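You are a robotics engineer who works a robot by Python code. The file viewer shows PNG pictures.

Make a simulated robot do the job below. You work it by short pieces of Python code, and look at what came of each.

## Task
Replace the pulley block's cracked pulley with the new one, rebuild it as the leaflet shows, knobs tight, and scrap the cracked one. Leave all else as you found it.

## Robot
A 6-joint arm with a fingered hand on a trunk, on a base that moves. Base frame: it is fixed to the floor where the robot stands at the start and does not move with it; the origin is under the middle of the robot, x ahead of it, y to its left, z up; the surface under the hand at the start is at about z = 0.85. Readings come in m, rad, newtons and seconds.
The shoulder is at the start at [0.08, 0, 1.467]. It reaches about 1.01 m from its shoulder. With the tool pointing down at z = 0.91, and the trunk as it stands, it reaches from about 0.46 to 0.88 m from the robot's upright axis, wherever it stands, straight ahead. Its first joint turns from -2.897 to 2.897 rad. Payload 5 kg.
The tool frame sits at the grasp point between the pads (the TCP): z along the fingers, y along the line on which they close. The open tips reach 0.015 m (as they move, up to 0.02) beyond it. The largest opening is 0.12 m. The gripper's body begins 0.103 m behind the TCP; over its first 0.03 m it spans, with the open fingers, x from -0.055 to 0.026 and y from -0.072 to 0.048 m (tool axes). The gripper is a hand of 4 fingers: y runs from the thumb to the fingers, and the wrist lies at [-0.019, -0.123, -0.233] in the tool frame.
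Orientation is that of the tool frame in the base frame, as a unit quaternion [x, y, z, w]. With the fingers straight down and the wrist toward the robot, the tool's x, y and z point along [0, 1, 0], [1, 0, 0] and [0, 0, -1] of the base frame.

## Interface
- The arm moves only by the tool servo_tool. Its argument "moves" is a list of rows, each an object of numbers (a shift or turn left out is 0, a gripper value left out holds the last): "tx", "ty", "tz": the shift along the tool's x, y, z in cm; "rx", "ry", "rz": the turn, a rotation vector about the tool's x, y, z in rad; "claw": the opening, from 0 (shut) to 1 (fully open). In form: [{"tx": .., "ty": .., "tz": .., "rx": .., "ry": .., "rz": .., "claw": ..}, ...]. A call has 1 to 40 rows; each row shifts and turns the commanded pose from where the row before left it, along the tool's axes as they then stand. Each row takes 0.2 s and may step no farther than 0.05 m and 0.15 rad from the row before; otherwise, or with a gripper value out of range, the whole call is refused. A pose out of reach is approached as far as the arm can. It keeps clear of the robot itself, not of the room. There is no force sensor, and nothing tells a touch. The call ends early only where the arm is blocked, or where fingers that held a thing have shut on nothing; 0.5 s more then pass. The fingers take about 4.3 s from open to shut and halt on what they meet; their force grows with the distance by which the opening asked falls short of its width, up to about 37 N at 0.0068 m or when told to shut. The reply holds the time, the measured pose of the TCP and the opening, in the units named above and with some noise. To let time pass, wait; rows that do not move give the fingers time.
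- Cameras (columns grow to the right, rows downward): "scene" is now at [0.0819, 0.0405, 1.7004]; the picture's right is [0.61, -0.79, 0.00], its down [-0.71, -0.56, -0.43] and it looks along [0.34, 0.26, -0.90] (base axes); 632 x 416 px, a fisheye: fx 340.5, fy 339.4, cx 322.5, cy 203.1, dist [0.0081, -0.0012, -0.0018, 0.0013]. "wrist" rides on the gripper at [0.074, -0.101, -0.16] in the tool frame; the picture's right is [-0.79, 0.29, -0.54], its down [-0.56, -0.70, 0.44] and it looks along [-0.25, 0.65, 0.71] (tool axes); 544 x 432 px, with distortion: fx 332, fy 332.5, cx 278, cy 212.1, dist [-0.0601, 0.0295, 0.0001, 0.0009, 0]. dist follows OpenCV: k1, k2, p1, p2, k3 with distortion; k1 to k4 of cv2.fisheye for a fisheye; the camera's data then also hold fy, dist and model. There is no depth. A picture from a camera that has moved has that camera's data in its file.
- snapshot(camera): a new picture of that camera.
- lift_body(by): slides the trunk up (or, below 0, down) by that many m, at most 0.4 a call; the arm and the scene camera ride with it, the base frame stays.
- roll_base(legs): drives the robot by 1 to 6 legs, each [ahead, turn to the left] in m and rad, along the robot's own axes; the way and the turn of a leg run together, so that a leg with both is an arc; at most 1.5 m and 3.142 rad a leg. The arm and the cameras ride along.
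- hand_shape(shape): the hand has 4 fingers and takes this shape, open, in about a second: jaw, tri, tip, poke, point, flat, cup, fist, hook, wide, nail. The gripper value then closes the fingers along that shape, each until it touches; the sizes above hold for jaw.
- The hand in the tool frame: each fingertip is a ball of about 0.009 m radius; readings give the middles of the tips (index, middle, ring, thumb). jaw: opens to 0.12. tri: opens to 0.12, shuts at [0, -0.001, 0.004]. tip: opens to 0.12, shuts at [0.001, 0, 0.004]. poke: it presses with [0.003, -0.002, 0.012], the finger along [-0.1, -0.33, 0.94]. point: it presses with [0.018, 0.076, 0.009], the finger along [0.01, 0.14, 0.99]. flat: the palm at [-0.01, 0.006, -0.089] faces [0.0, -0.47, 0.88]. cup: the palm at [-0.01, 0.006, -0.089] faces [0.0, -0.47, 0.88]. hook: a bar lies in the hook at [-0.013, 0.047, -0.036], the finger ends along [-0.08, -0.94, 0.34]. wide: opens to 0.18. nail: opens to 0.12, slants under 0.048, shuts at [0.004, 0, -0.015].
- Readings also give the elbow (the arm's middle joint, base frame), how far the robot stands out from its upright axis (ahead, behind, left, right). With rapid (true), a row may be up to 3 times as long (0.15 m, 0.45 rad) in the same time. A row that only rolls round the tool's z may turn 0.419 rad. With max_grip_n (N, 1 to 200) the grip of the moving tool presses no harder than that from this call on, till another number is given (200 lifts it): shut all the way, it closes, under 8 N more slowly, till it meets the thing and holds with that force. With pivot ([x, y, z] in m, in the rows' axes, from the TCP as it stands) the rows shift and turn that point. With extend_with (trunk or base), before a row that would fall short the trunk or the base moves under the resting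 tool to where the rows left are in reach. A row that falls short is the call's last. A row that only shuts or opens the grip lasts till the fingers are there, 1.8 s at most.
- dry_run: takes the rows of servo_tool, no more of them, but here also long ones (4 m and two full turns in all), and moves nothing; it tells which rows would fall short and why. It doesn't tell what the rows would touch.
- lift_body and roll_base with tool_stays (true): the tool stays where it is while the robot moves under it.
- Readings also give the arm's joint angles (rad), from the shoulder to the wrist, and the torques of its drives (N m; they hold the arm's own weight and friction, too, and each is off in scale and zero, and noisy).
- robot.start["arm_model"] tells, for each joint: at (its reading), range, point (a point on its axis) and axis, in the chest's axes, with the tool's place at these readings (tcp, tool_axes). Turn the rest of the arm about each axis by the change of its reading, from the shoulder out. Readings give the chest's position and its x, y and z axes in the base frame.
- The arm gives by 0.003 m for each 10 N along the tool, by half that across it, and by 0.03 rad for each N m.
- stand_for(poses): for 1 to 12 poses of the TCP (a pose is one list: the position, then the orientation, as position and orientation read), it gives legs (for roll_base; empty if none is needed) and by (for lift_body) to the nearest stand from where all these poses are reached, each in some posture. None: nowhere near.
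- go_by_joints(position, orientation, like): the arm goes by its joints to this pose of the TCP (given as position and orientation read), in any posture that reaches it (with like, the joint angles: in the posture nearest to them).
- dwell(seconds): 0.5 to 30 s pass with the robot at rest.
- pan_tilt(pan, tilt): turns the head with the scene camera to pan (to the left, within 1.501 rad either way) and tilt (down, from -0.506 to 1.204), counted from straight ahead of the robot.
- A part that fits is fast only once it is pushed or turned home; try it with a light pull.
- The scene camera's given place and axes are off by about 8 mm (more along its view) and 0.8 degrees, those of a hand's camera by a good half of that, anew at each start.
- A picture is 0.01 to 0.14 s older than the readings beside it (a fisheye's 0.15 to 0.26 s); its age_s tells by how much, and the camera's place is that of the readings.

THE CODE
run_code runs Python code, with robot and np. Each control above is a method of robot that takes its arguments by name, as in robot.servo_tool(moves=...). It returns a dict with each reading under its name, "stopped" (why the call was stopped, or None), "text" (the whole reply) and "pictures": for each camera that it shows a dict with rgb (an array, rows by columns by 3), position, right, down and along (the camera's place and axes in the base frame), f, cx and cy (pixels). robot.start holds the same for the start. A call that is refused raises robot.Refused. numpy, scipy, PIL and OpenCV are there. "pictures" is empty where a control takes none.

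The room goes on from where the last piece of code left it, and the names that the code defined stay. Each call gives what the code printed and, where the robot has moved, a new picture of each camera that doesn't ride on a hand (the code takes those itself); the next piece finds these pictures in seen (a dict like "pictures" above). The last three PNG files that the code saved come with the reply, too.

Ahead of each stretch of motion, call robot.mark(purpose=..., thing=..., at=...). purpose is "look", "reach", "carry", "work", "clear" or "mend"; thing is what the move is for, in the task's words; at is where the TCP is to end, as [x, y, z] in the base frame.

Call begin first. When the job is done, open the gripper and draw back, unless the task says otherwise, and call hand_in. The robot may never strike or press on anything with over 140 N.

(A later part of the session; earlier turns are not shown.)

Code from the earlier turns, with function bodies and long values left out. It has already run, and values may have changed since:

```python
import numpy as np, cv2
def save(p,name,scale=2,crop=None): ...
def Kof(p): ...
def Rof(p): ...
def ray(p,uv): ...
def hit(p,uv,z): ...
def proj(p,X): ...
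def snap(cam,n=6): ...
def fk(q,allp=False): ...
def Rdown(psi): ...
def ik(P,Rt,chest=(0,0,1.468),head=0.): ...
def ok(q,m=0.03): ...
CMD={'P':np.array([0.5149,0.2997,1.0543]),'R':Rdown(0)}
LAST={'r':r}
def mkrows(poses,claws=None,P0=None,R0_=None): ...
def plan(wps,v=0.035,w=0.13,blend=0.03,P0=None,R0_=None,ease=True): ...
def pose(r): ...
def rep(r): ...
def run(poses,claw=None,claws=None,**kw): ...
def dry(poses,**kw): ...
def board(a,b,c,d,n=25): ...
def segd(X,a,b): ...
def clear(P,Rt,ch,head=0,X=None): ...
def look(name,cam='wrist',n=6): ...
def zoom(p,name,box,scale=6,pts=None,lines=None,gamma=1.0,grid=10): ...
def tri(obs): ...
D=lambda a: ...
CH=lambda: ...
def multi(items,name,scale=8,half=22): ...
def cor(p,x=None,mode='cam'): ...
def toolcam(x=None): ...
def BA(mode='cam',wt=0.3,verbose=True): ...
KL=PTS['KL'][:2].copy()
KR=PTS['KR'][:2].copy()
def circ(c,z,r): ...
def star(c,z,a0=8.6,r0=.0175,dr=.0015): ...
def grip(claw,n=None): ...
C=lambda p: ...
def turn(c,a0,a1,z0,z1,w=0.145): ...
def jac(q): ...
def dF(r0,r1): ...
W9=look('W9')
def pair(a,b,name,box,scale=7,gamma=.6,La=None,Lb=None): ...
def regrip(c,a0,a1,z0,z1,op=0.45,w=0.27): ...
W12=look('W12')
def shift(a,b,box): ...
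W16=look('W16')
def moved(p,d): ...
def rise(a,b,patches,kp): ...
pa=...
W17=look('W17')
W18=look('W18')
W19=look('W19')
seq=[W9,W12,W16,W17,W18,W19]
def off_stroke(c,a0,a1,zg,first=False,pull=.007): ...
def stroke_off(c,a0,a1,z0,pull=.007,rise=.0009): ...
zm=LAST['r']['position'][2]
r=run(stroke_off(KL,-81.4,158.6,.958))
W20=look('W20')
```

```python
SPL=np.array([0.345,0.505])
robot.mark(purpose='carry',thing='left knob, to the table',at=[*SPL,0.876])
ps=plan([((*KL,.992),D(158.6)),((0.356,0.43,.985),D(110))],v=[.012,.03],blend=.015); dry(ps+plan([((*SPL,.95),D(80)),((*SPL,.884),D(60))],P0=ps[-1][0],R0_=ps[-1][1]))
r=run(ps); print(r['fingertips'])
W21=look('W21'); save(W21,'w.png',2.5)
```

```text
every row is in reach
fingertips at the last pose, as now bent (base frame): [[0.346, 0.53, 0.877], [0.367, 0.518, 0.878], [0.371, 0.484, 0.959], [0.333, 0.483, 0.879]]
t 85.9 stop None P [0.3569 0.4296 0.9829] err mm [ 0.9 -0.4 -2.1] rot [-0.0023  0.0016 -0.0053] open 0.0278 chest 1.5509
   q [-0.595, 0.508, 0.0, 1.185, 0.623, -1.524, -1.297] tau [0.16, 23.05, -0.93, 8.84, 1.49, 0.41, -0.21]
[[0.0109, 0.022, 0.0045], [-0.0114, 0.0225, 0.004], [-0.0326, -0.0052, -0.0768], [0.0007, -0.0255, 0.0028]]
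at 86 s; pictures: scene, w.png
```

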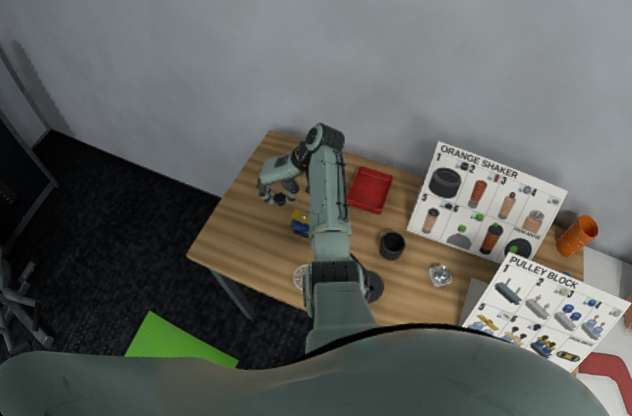

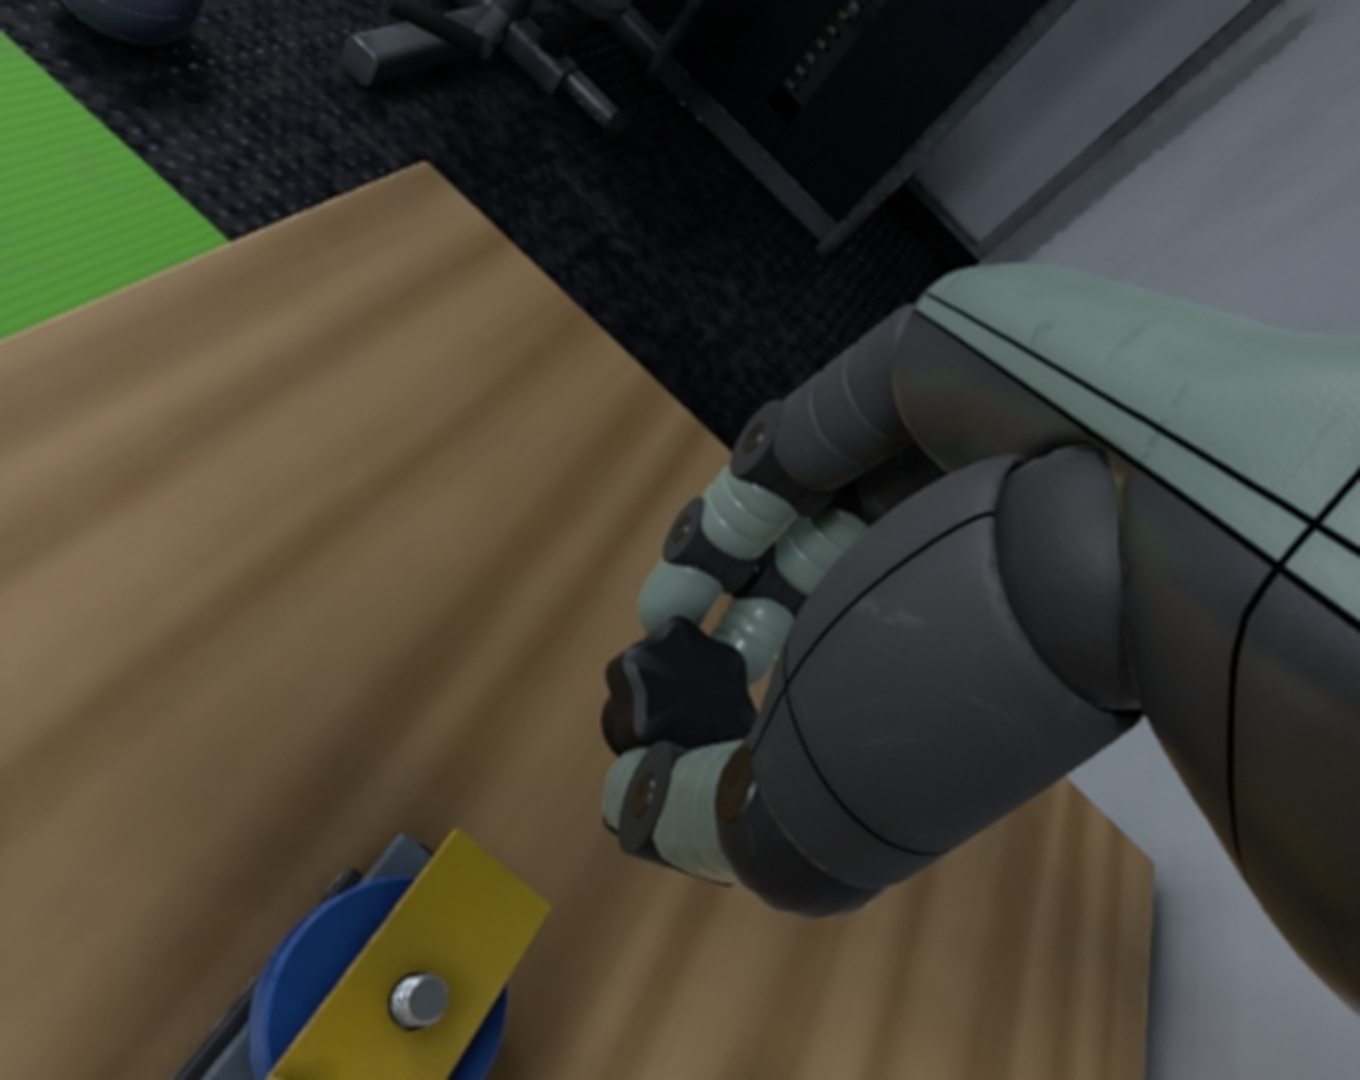

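```python
zoom(cor(W21,None,'tcp'),'a.png',(130,360,210,432),12,lines=[circ(KL,.926,.0055),circ(KL,.933,.005)],gamma=.7)
r=run(plan([((*SPL,.95),D(80)),((*SPL,.884),D(60))],v=[.03,.02])); rfree=r
W22=look('W22'); save(W22,'w.png',2)
```

```text
t 88.0 stop None P [0.3453 0.5068 0.8818] err mm [ 0.3  1.8 -2.2] rot [ 0.0019 -0.0005 -0.0003] open 0.0273 chest 1.5509
   q [-0.827, 0.408, 0.0, 1.045, 0.183, -0.827, -0.302] tau [0.82, 21.8, -0.85, 9.37, 0.4, 1.29, -0.16]
at 88 s; pictures: scene, a.png, w.png
```

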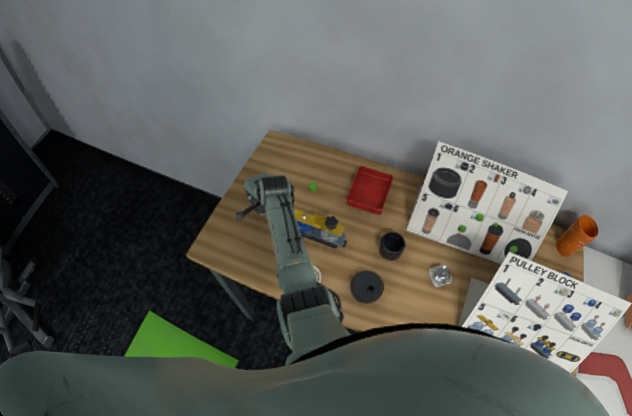

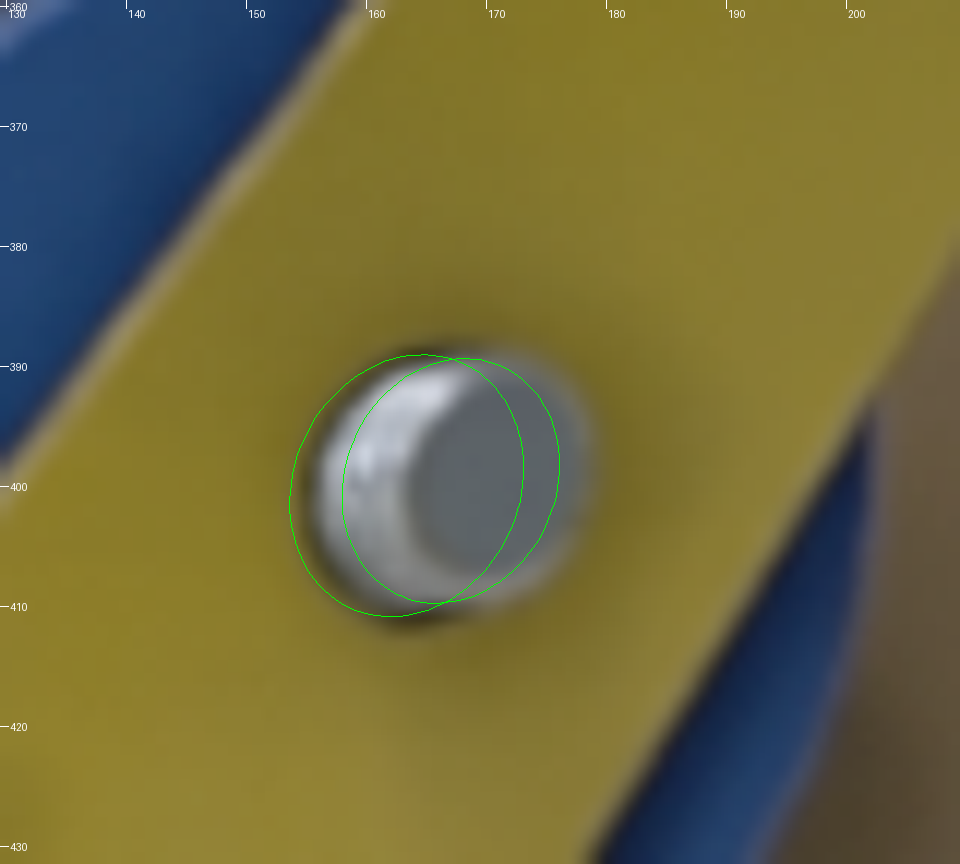

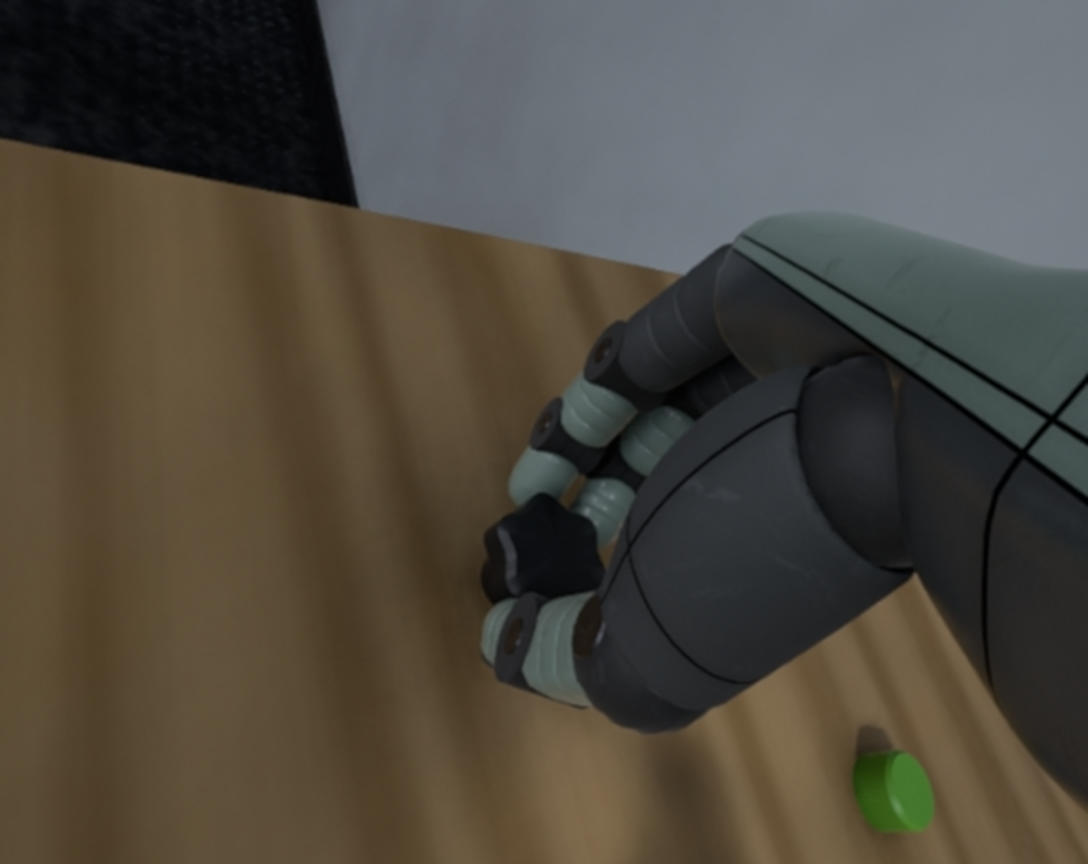

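```python
CMD['P']=CMD['P']+[0.0005,0.0003,-0.002]
def down(dz,n=2,dxy=(0,0),**kw):
    r0=LAST['r']; P=CMD['P'].copy()
    r=run([(P+np.array([dxy[0],dxy[1],-dz])*(i+1)/n,CMD['R']) for i in range(n)],**kw)
    print('   moved mm',(np.array(r['position'])-r0['position'])*1000,'dF',dF(r0,r)); return r
r=down(.0065,3)
W23=look('W23'); print(shift(W22,W23,(243,255,285,290))); pair(W22,W23,'a.png',(200,225,320,350),6)
```

```text
t 89.0 stop None P [0.3457 0.5053 0.8751] err mm [ 0.2  0.  -0.4] rot [ 0.0019 -0.0005 -0.0003] open 0.0273 chest 1.5509
   q [-0.826, 0.414, 0.0, 1.016, 0.188, -0.805, -0.311] tau [0.57, 22.22, -0.8, 9.61, 0.47, 1.41, -0.16]
   moved mm [ 0.4 -1.5 -6.7] dF [0.08 0.59 0.16 0.03]
[ 0.03 -0.16]
at 89 s; pictures: scene, a.png
```

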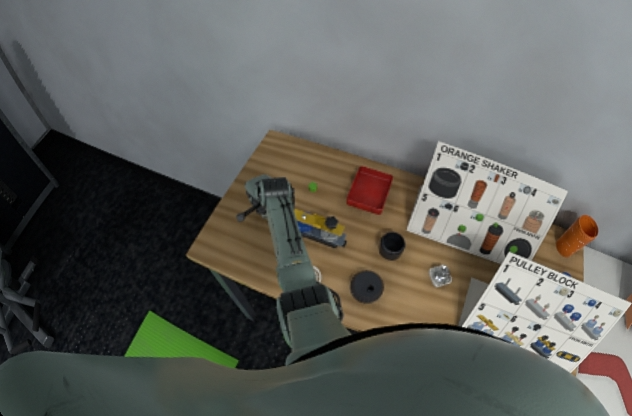

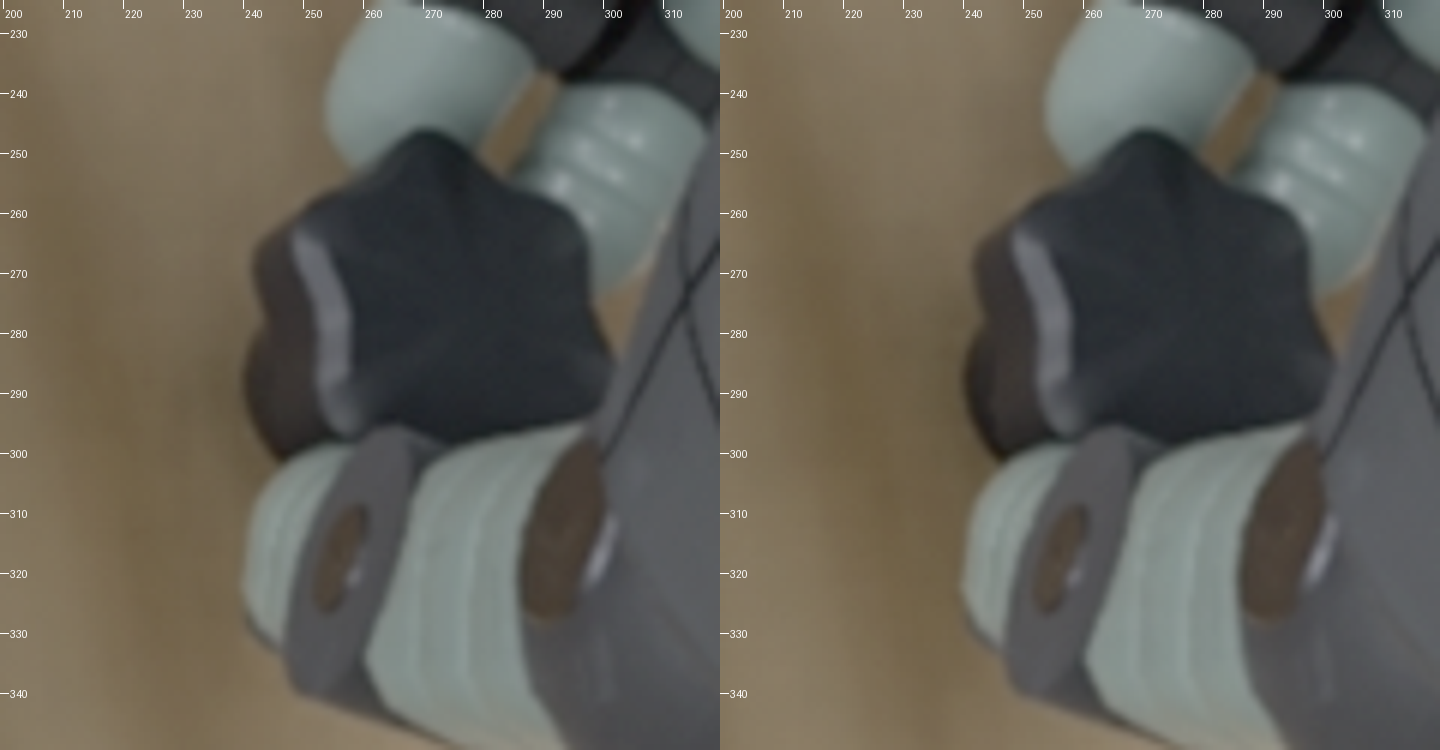

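```python
r=down(.002,1)
W24=look('W24'); print(shift(W23,W24,(243,255,285,290)))
```

```text
t 89.6 stop None P [0.3454 0.5054 0.8749] err mm [-0.1  0.1  1.4] rot [ 0.0039 -0.001  -0.0003] open 0.0278 chest 1.551
   q [-0.826, 0.414, 0.0, 1.014, 0.188, -0.799, -0.311] tau [0.19, 18.91, -0.75, 8.39, 0.39, 0.81, -0.29]
   moved mm [-0.3  0.1 -0.2] dF [-1.08 -0.75 -2.79  0.12]
[ 0.43 -0.06]
at 90 s; pictures: scene
```

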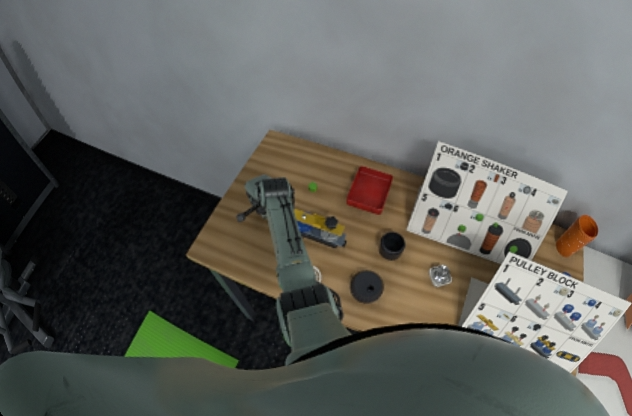

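```python
robot.mark(purpose='clear',thing='left knob',at=[*SPL,0.92])
r=grip(.45)
W25=look('W25')
r=run(plan([((*SPL,.925),D(60))],v=.02))
W26=look('W26'); pair(W25,W26,'a.png',(200,225,320,350),6,La=[star(SPL,.878,30)],Lb=[star(SPL,.878,30)])
for z in (0.985,0.975,0.967,0.96,0.954):
    g=[d for d in range(-130,230,1) if ok(ik((*KR,z),D(d),CH()),0.012)]
    segs=np.split(g,np.where(np.diff(g)>2)[0]+1); print(z,[(int(s[0]),int(s[-1])) for s in segs if len(s)])
```

```text
t 91.1 stop None P [0.3447 0.5042 0.8723] err mm [-0.8 -1.1 -1.2] rot [ 0.0039 -0.001   0.0016] open 0.054 chest 1.5509
   q [-0.826, 0.412, 0.0, 1.011, 0.19, -0.798, -0.312] tau [0.66, 22.16, -0.81, 9.96, 0.52, 1.4, -0.19]
   tips [[0.0126, 0.0362, 0.0051], [-0.0113, 0.0363, 0.0044], [-0.0329, -0.0076, -0.0659], [-0.0009, -0.0386, 0.0035]]
t 92.4 stop None P [0.3444 0.5043 0.9229] err mm [-0.6 -0.7 -2.1] rot [ 0.0005  0.0019 -0.0003] open 0.0541 chest 1.5509
   q [-0.827, 0.382, 0.0, 1.211, 0.164, -0.965, -0.272] tau [0.29, 21.83, -1.14, 9.72, 0.41, 1.32, -0.1]
0.985 [(-71, 149)]
0.975 [(-75, 155)]
0.967 [(-78, 162)]
0.96 [(-82, 173)]
0.954 [(-85, 197)]
at 92 s; pictures: scene, a.png
```

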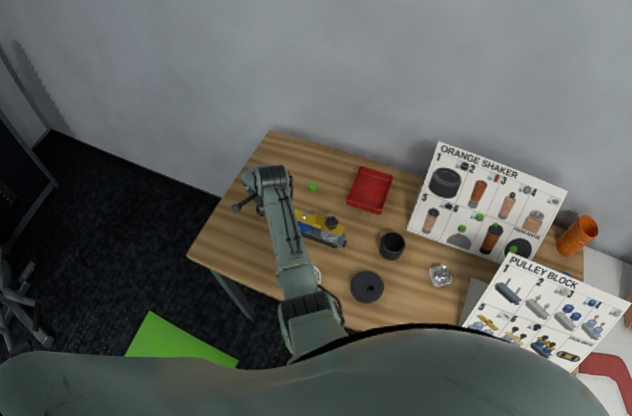

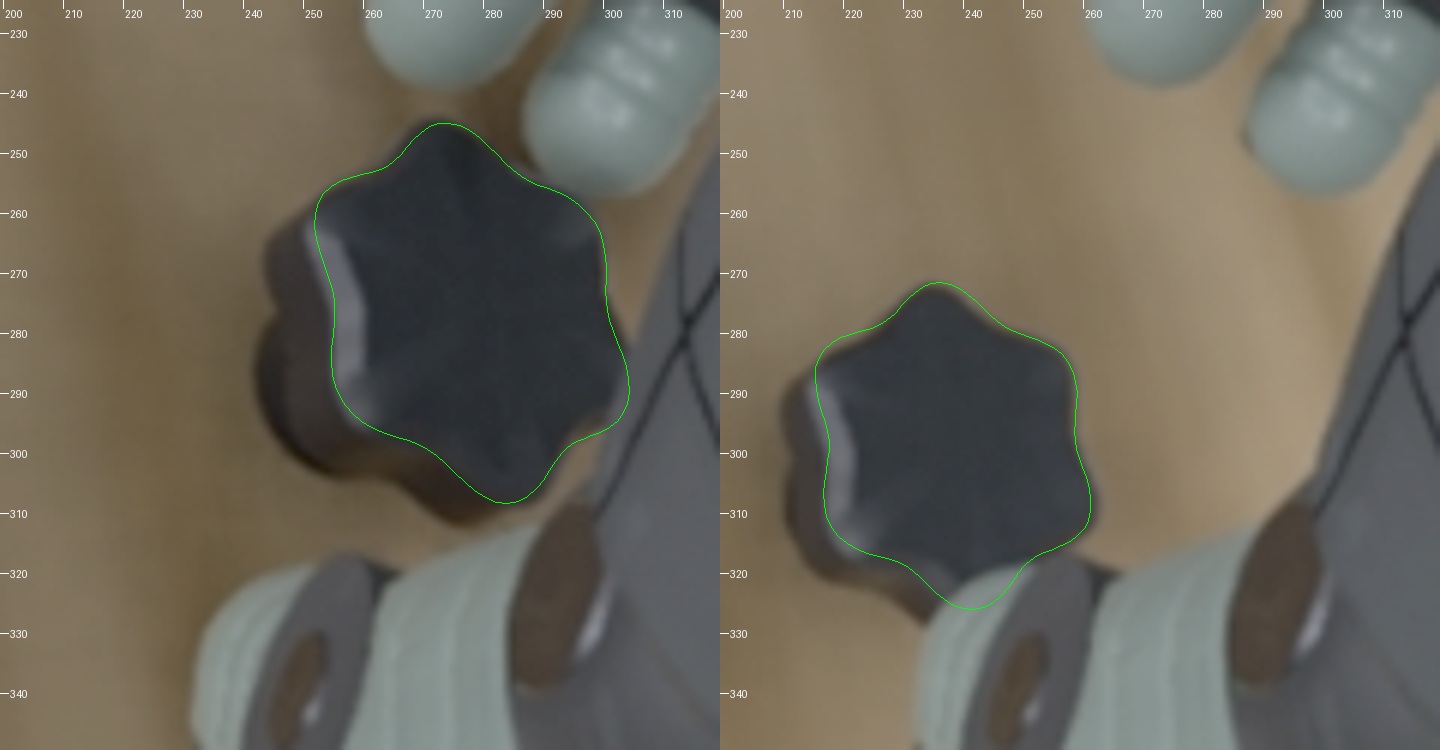

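```python
robot.mark(purpose='reach',thing='right knob',at=[*KR,0.954])
r=run(plan([((0.352,0.46,.982),D(35)),((*KR,.978),D(-62))],w=.145))
W27=look('W27'); zoom(C(W27),'a.png',(100,200,330,430),5,lines=[star(KR,.9555),star(KR,.943),circ(KL,.936,.004)],gamma=.7)
```

```text
t 96.1 stop None P [0.3802 0.2742 0.9795] err mm [-0.7247  0.2506  1.5   ] rot [ 0.001  -0.0039 -0.0041] open 0.0541 chest 1.5509
   q [-0.801, 0.36, 0.0, 1.407, -0.656, -1.913, 1.707] tau [0.48, 20.14, -0.7, 7.53, -1.35, -0.09, -0.19]
at 96 s; pictures: scene, a.png
```

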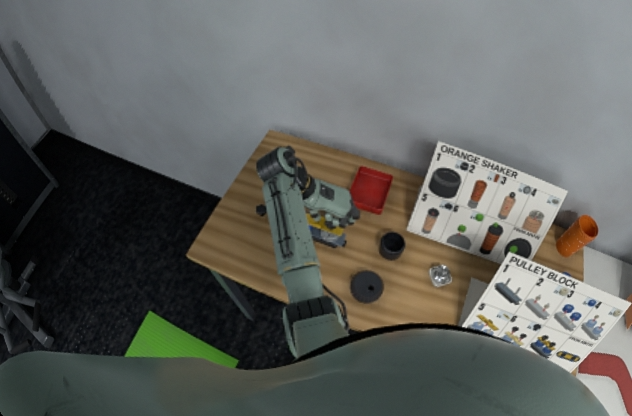

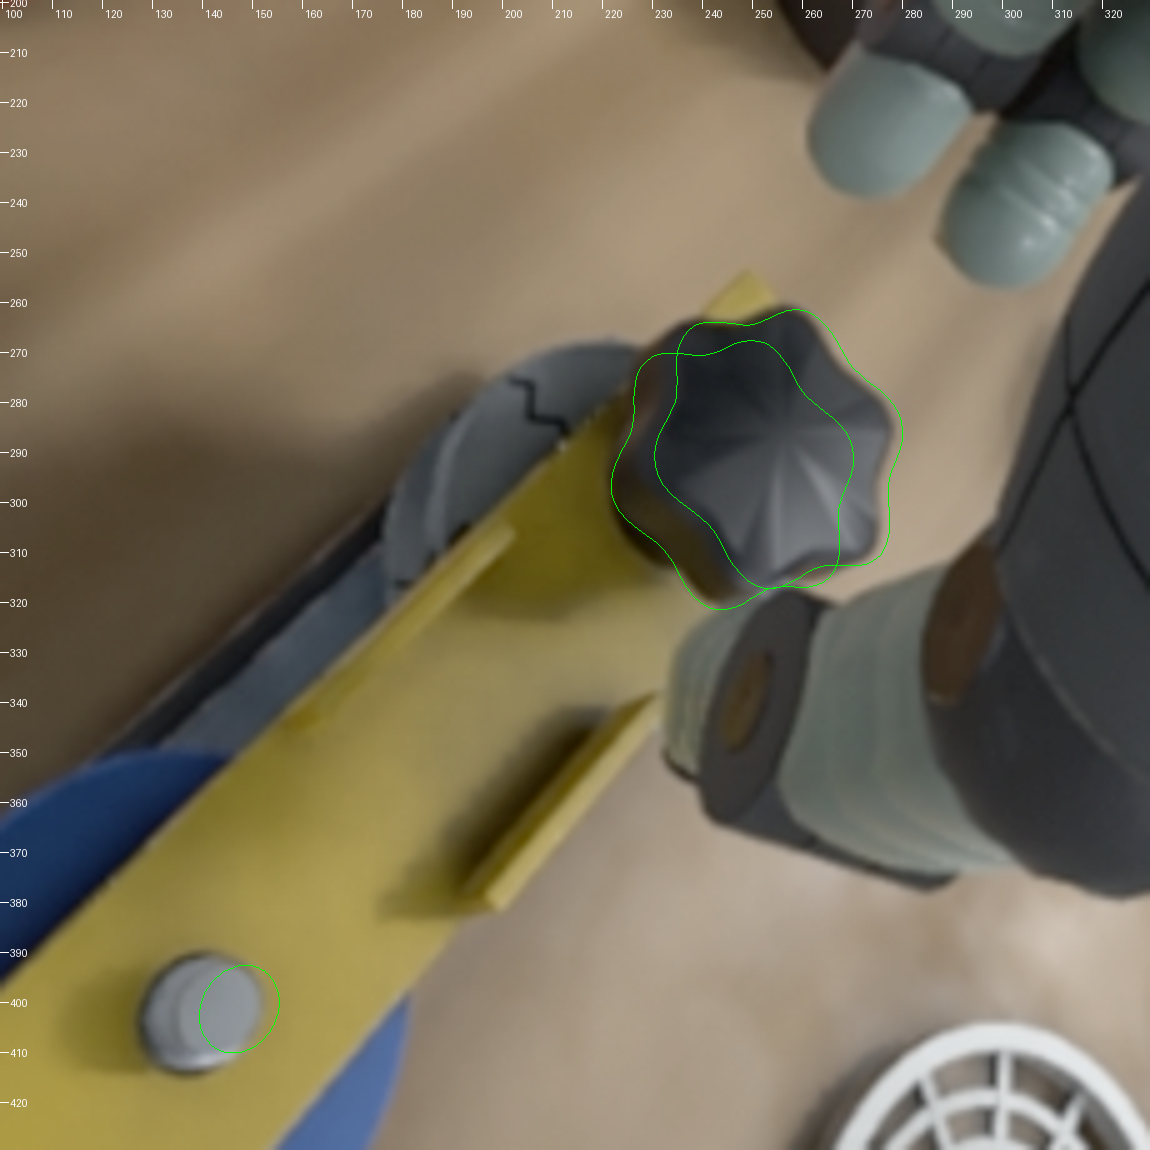

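```python
CMD['P']=CMD['P']+[-0.0005,0.0002,0.001]
r=run(plan([((*KR,.954),D(-81.4))],v=.008)); rfree=r
W28=look('W28'); zoom(C(W28),'b.png',(200,225,320,350),6,lines=[star(KR,.9555),star(KR,.943)],gamma=.7)
r=grip(0,25); print(dF(rfree,r))
robot.mark(purpose='work',thing='unscrew the right knob',at=[*KR,0.96])
ps=turn(KR,-81.4,158.6,.954,.956,w=.2); d=dry(ps)
r=run(ps); print(r['fingertips'])
W29=look('W29'); zoom(C(W29),'a.png',(150,200,350,380),6,lines=[star(KR,.9565),star(KR,.944)],gamma=.7)
```

```text
t 97.5 stop None P [0.382  0.2735 0.9539] err mm [ 1.0753 -0.4494 -0.1   ] rot [-0.002  -0.0001  0.0001] open 0.0541 chest 1.5509
   q [-0.773, 0.473, 0.0, 1.155, -0.562, -1.976, 2.059] tau [0.22, 21.12, -0.96, 7.91, -1.1, -0.47, -0.19]
t 99.2 stop None P [0.382  0.2731 0.9535] err mm [ 1.0753 -0.8494 -0.5   ] rot [0.     0.     0.0041] open 0.0281 chest 1.5509
   q [-0.773, 0.473, 0.0, 1.154, -0.564, -1.974, 2.056] tau [-0.01, 21.93, -0.84, 7.75, -1.09, -0.47, -0.19]
   tips [[0.0123, 0.0207, 0.0056], [-0.011, 0.0216, 0.0036], [-0.0332, -0.0081, -0.072], [0.0002, -0.0264, 0.0028]]
[-0.12  0.43  0.68 -0.  ]
every row is in reach
fingertips at the last pose, as now bent (base frame): [[0.357, 0.269, 0.95], [0.365, 0.291, 0.951], [0.401, 0.301, 1.027], [0.405, 0.263, 0.952]]
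t 104.0 stop None P [0.3799 0.2711 0.9538] err mm [-1.0247 -2.8494 -2.2   ] rot [ 0.0072  0.0001 -0.0008] open 0.0248 chest 1.5512
   q [-0.41, 0.642, 0.0, 0.862, 0.48, -1.95, -2.285] tau [-1.38, 28.17, -0.68, 8.89, 1.92, 1.02, -0.57]
[[0.0127, 0.018, 0.0047], [-0.0107, 0.023, 0.0042], [-0.0339, -0.005, -0.0778], [0.0, -0.0241, 0.0032]]
at 104 s; pictures: scene, b.png, a.png
```

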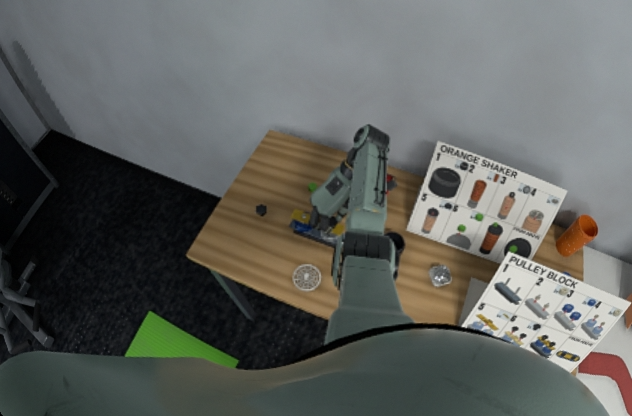

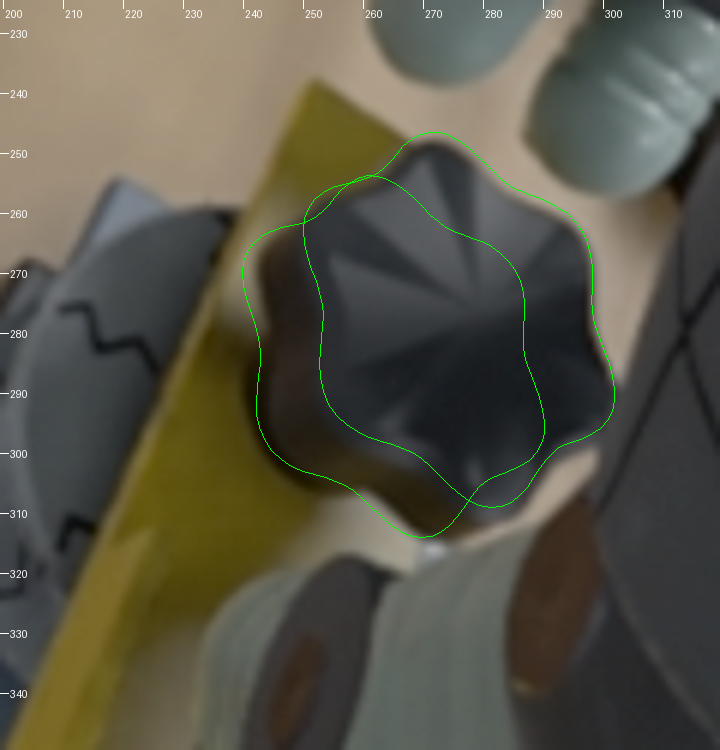

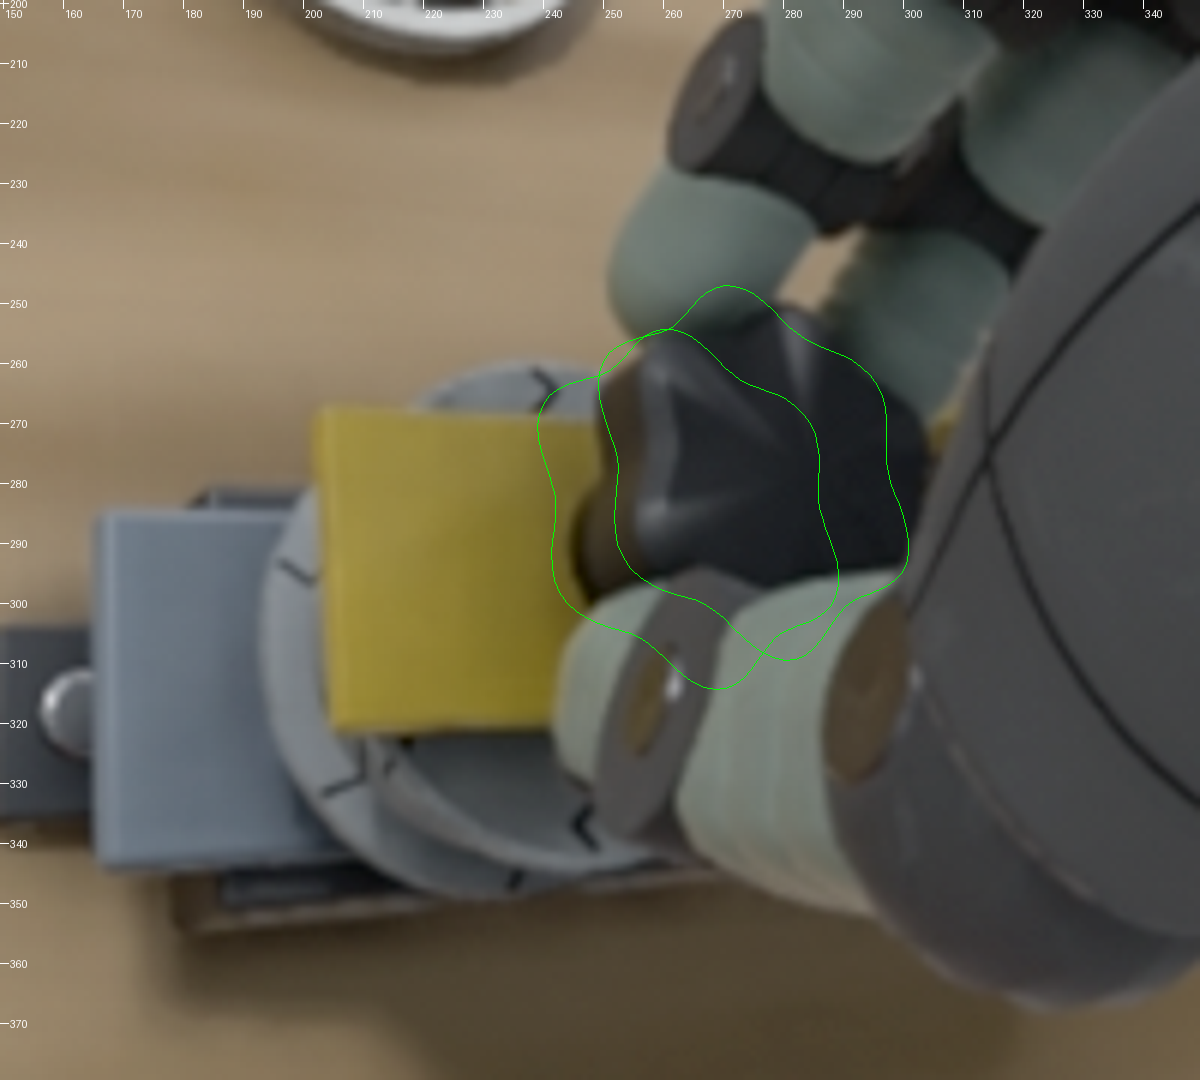

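```python
r0=LAST['r']; r=grip(.45); print('force exerted before',dF(r,r0))
W30=look('W30'); zoom(cor(W30,None,'tcp'),'a.png',(150,200,350,380),6,lines=[star(KR,.9565),star(KR,.944)],gamma=.7)
print(cor(W30,None,'cam')['T'][0],cor(W29,None,'cam')['T'][0], r['robot x, y, heading'],r['chest position'],r['chest axes'])
```

```text
t 105.5 stop None P [0.3808 0.274  0.9546] err mm [-0.1247  0.0506 -1.4   ] rot [0.0017 0.0011 0.0009] open 0.0547 chest 1.5504
   q [-0.415, 0.651, 0.0, 0.848, 0.476, -1.948, -2.281] tau [0.3, 23.22, -0.96, 6.67, 1.02, -1.0, -0.17]
   tips [[0.011, 0.0366, 0.0043], [-0.0115, 0.0359, 0.0056], [-0.0327, -0.0094, -0.0656], [-0.0007, -0.0382, 0.0026]]
force exerted before [5.7  6.64 0.15 0.02]
[0.3811 0.2736 0.9543] [0.3795 0.2706 0.9536] [-0.1362, -0.0007, -0.004] [-0.1382, 0.0009, 1.5504] [[1.0, -0.0015, -0.0001], [0.0015, 1.0, 0.0], [0.0001, 0.0, 1.0]]
at 106 s; pictures: scene, a.png
```

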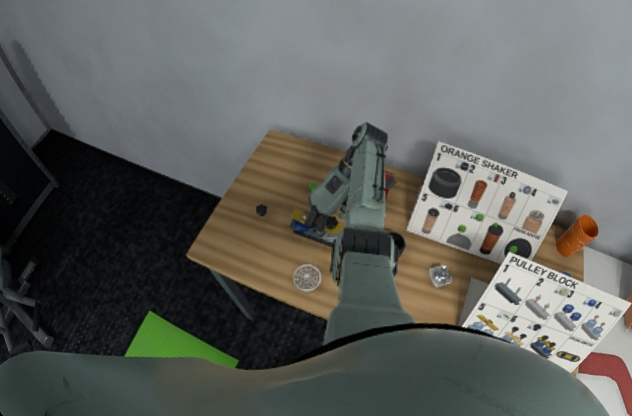

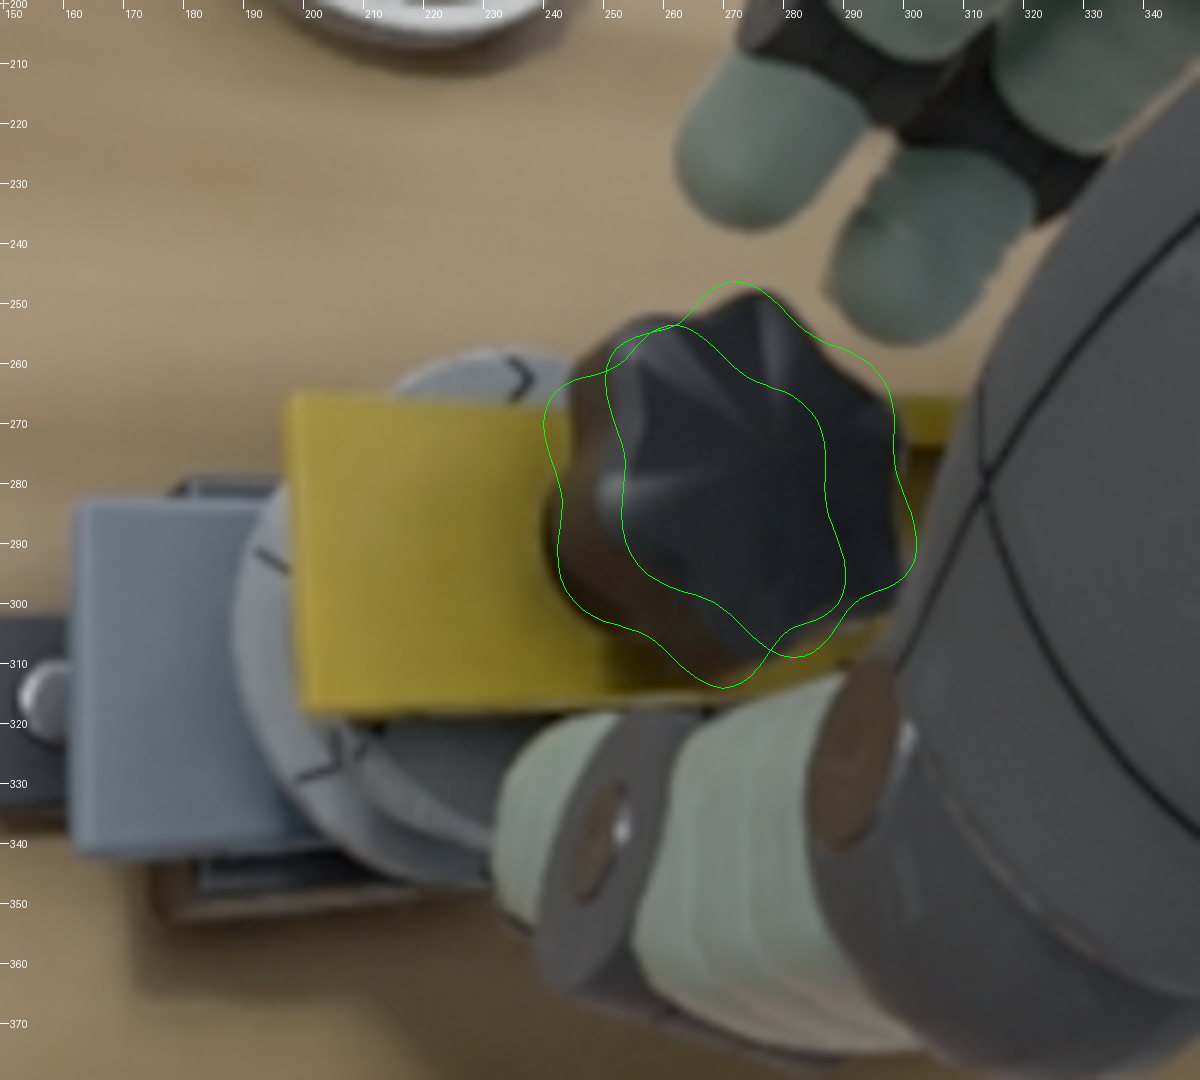

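```python
ims=[]
for k,zg in enumerate((.9548,.9556,.9564)):
    if k==0: r=run(turn(KR,158.6,-81.4,.956,zg,w=.27))
    else: r=regrip(KR,158.6,-81.4,CMD['P'][2],zg)
    if r['stopped']: break
    r=grip(0,22)
    r=run(turn(KR,-81.4,158.6,zg,zg+.0022,w=.18)); print(r['fingertips'])
    ims.append(look('W31_%d'%k))
    if r['stopped'] or abs(r['joint torques'][5]+1)>1.6: break
pair(ims[0],ims[-1],'a.png',(200,225,320,350),6,La=[star(KR,.957,-4)],Lb=[star(KR,.959,-4)])
```

```text
t 109.7 stop None P [0.3804 0.273  0.9549] err mm [-0.5247 -0.9494  0.1   ] rot [-0.0018 -0.0021 -0.0039] open 0.0549 chest 1.5505
   q [-0.773, 0.475, 0.0, 1.154, -0.562, -1.979, 2.061] tau [0.89, 21.74, -0.73, 7.71, -1.1, -0.53, -0.28]
t 111.8 stop None P [0.382  0.2724 0.9547] err mm [ 1.0753 -1.5494 -0.1   ] rot [-0.002  -0.0001 -0.0019] open 0.0284 chest 1.5504
   q [-0.773, 0.475, 0.0, 1.152, -0.562, -1.977, 2.059] tau [0.09, 20.81, -0.59, 7.48, -0.91, -0.77, -0.22]
   tips [[0.0116, 0.0222, 0.0057], [-0.0126, 0.0214, 0.0047], [-0.0335, -0.0091, -0.0731], [-0.0001, -0.0257, 0.0029]]
t 117.3 stop None P [0.3791 0.2734 0.9563] err mm [-1.8247 -0.5494 -0.7   ] rot [ 0.      0.     -0.0019] open 0.0269 chest 1.5504
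   q [-0.415, 0.648, 0.0, 0.857, 0.478, -1.951, -2.278] tau [0.31, 25.13, -0.94, 7.3, 1.27, -0.96, -0.25]
[[0.0116, 0.0216, 0.004], [-0.0119, 0.0226, 0.0049], [-0.0324, -0.0049, -0.0773], [-0.0003, -0.0256, 0.0027]]
t 122.5 stop None P [0.3818 0.2737 0.9553] err mm [ 0.8753 -0.2494 -0.3   ] rot [ 0.0023 -0.0038 -0.0059] open 0.0549 chest 1.5504
   q [-0.771, 0.476, 0.0, 1.152, -0.56, -1.979, 2.063] tau [0.68, 21.37, -0.96, 7.22, -1.02, -0.61, -0.25]
[[0.0114, 0.0357, 0.0052], [-0.0119, 0.0358, 0.0053], [-0.0324, -0.0088, -0.0659], [-0.0005, -0.0384, 0.003]]
t 124.4 stop None P [0.3814 0.2737 0.9535] err mm [ 0.4753 -0.2494 -2.1   ] rot [ 0.0018  0.0021 -0.0019] open 0.028 chest 1.5504
   q [-0.773, 0.476, 0.0, 1.152, -0.559, -1.977, 2.059] tau [0.66, 19.86, -0.21, 6.76, -1.36, -1.08, -0.26]
   tips [[0.011, 0.0225, 0.0048], [-0.0119, 0.0228, 0.0051], [-0.0329, -0.0084, -0.0718], [-0.0004, -0.0253, 0.0037]]
t 129.8 stop None P [0.382  0.2725 0.9558] err mm [ 1.0753 -1.4494 -2.    ] rot [ 0.0011 -0.0017  0.0037] open 0.0279 chest 1.5504
   q [-0.414, 0.646, 0.0, 0.86, 0.476, -1.953, -2.281] tau [-0.47, 24.29, -0.57, 7.31, 1.28, -1.24, -0.19]
[[0.0123, 0.022, 0.0037], [-0.0118, 0.0236, 0.0055], [-0.0334, -0.005, -0.0781], [0.0002, -0.0243, 0.0033]]
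t 135.3 stop None P [0.3821 0.2727 0.9556] err mm [ 1.1753 -1.2494 -0.8   ] rot [-0.0057 -0.0044 -0.0019] open 0.053 chest 1.5504
   q [-0.777, 0.471, 0.0, 1.164, -0.567, -1.983, 2.059] tau [0.02, 21.26, -0.9, 7.18, -1.15, -0.61, -0.24]
[[0.0112, 0.0363, 0.0047], [-0.0121, 0.0362, 0.0053], [-0.0334, -0.0091, -0.0652], [-0.0006, -0.037, 0.0032]]
t 137.0 stop None P [0.3812 0.2721 0.9557] err mm [ 0.2753 -1.8494 -0.7   ] rot [-0.0037 -0.0043  0.0021] open 0.0283 chest 1.5504
   q [-0.775, 0.471, 0.0, 1.161, -0.567, -1.981, 2.056] tau [-0.24, 22.06, -0.48, 8.02, -0.75, -0.6, -0.24]
   tips [[0.0108, 0.022, 0.0052], [-0.0108, 0.021, 0.0055], [-0.033, -0.0082, -0.0718], [0.0004, -0.0276, 0.0024]]
t 142.5 stop None P [0.3815 0.2742 0.9563] err mm [ 0.5753  0.2506 -2.3   ] rot [ 0.0038  0.005  -0.0008] open 0.0268 chest 1.5504
   q [-0.415, 0.649, 0.0, 0.857, 0.482, -1.955, -2.274] tau [-0.08, 24.11, -0.39, 7.73, 0.88, -1.22, -0.15]
[[0.0116, 0.0203, 0.0057], [-0.0108, 0.021, 0.0055], [-0.0328, -0.0055, -0.0782], [0.0014, -0.0264, 0.0033]]
at 142 s; pictures: scene, a.png
```

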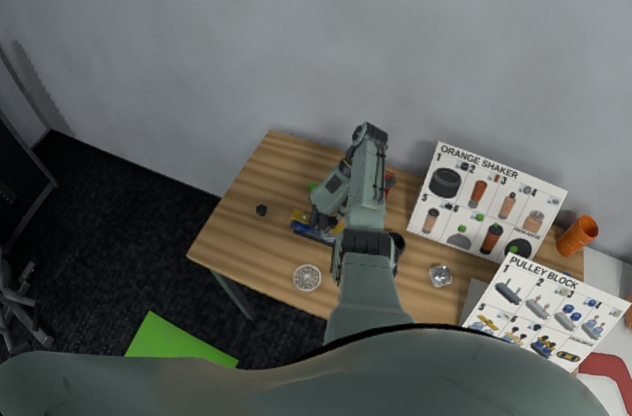

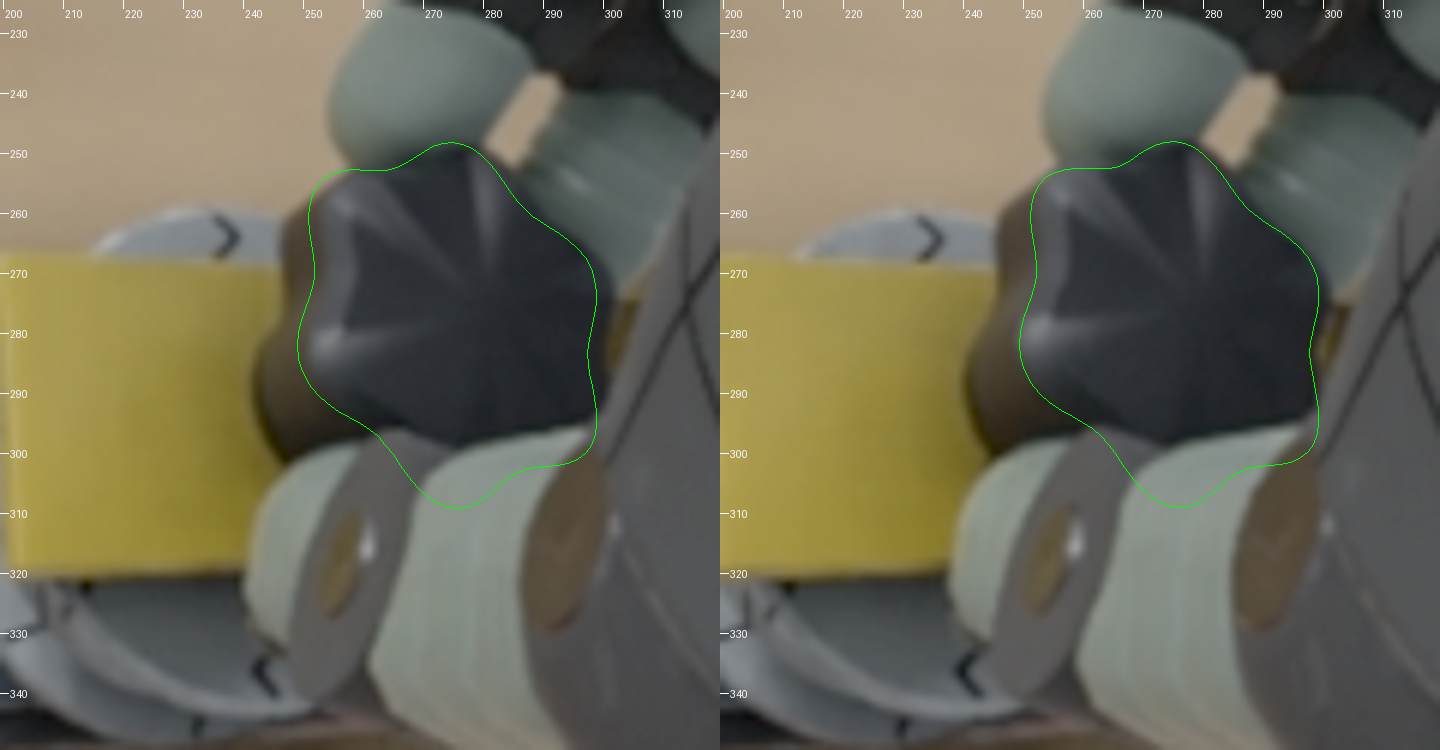

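```python
zg=.9572
r=regrip(KR,158.6,-81.4,CMD['P'][2],zg); r=grip(0,22)
r=run(turn(KR,-81.4,158.6,zg,zg+.004,w=.18)); print(r['fingertips'])
W32=look('W32')
zg=.958
r=regrip(KR,158.6,-81.4,.9595,zg); r=grip(0,22); zm=r['position'][2]
ps=turn(KR,-81.4,58.6,zg,zg+.002,w=.18); ps[-1][0][2]+=.002; ps.append((ps[-1][0]+[0,0,.002],ps[-1][1]))
r=run(ps); print('rose',r['position'][2]-zm,r['fingertips'])
W33=look('W33')
pair(W32,W33,'a.png',(200,225,320,350),6,La=[star(KR,.960,-4)],Lb=[star(KR,.964,-4+140)])
```

```text
t 147.7 stop None P [0.3825 0.2731 0.9571] err mm [ 1.5753 -0.8494 -0.1   ] rot [-0.0017 -0.0041  0.0001] open 0.0554 chest 1.5504
   q [-0.775, 0.471, 0.0, 1.164, -0.569, -1.984, 2.056] tau [0.45, 21.88, -0.83, 7.28, -1.07, -0.45, -0.21]
[[0.0111, 0.0365, 0.0049], [-0.0113, 0.0352, 0.0048], [-0.0328, -0.0087, -0.0658], [-0.0001, -0.0381, 0.0025]]
t 149.6 stop None P [0.3829 0.2733 0.9566] err mm [ 1.9753 -0.6494 -0.6   ] rot [-0.0038 -0.0023  0.0041] open 0.0285 chest 1.5504
   q [-0.775, 0.473, 0.0, 1.162, -0.567, -1.983, 2.053] tau [0.02, 21.1, -0.8, 7.65, -0.96, -0.91, -0.32]
   tips [[0.0111, 0.0209, 0.0049], [-0.0119, 0.0216, 0.0042], [-0.0331, -0.0082, -0.0726], [0.0005, -0.0262, 0.0034]]
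t 155.1 stop None P [0.3802 0.2729 0.9568] err mm [-0.7247 -1.0494 -4.4   ] rot [-0.0001  0.0072 -0.0008] open 0.0273 chest 1.5504
   q [-0.414, 0.646, 0.0, 0.866, 0.482, -1.963, -2.272] tau [0.71, 29.22, -0.56, 9.83, 1.74, -0.96, -0.26]
[[0.0111, 0.0209, 0.0049], [-0.0122, 0.0219, 0.0047], [-0.0327, -0.0054, -0.0787], [-0.0017, -0.0258, 0.003]]
t 160.4 stop None P [0.3809 0.2721 0.9572] err mm [-0.0247 -1.8494 -0.8   ] rot [ 0.0003 -0.004   0.0001] open 0.0535 chest 1.5504
   q [-0.773, 0.471, 0.0, 1.169, -0.565, -1.984, 2.053] tau [0.43, 20.92, -1.05, 7.81, -1.12, -0.54, -0.22]
[[0.0122, 0.036, 0.0052], [-0.011, 0.036, 0.0052], [-0.0328, -0.0084, -0.0663], [0.0, -0.0364, 0.0036]]
t 162.3 stop None P [0.3812 0.272  0.9571] err mm [ 0.2753 -1.9494 -0.9   ] rot [0.002  0.0001 0.0021] open 0.0287 chest 1.5504
   q [-0.773, 0.471, 0.0, 1.169, -0.564, -1.984, 2.047] tau [-0.24, 21.42, -1.04, 8.02, -1.02, -0.83, -0.19]
   tips [[0.0113, 0.022, 0.0058], [-0.0108, 0.0208, 0.0056], [-0.0328, -0.0083, -0.0736], [0.0, -0.0257, 0.0031]]
t 165.8 stop None P [0.3804 0.2737 0.9578] err mm [-0.5247 -0.2494 -6.2   ] rot [-0.003  -0.0033  0.0032] open 0.0278 chest 1.55
   q [-0.387, 0.108, 0.0, 1.698, 0.382, -1.281, -0.651] tau [1.2, 18.68, -0.44, 12.37, 1.25, 1.51, -0.15]
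rose 0.0007000000000000339 [[0.0108, 0.0219, 0.0036], [-0.0108, 0.0208, 0.0056], [-0.0326, -0.0043, -0.078], [0.0, -0.0257, 0.0031]]
at 166 s; pictures: scene, a.png
```

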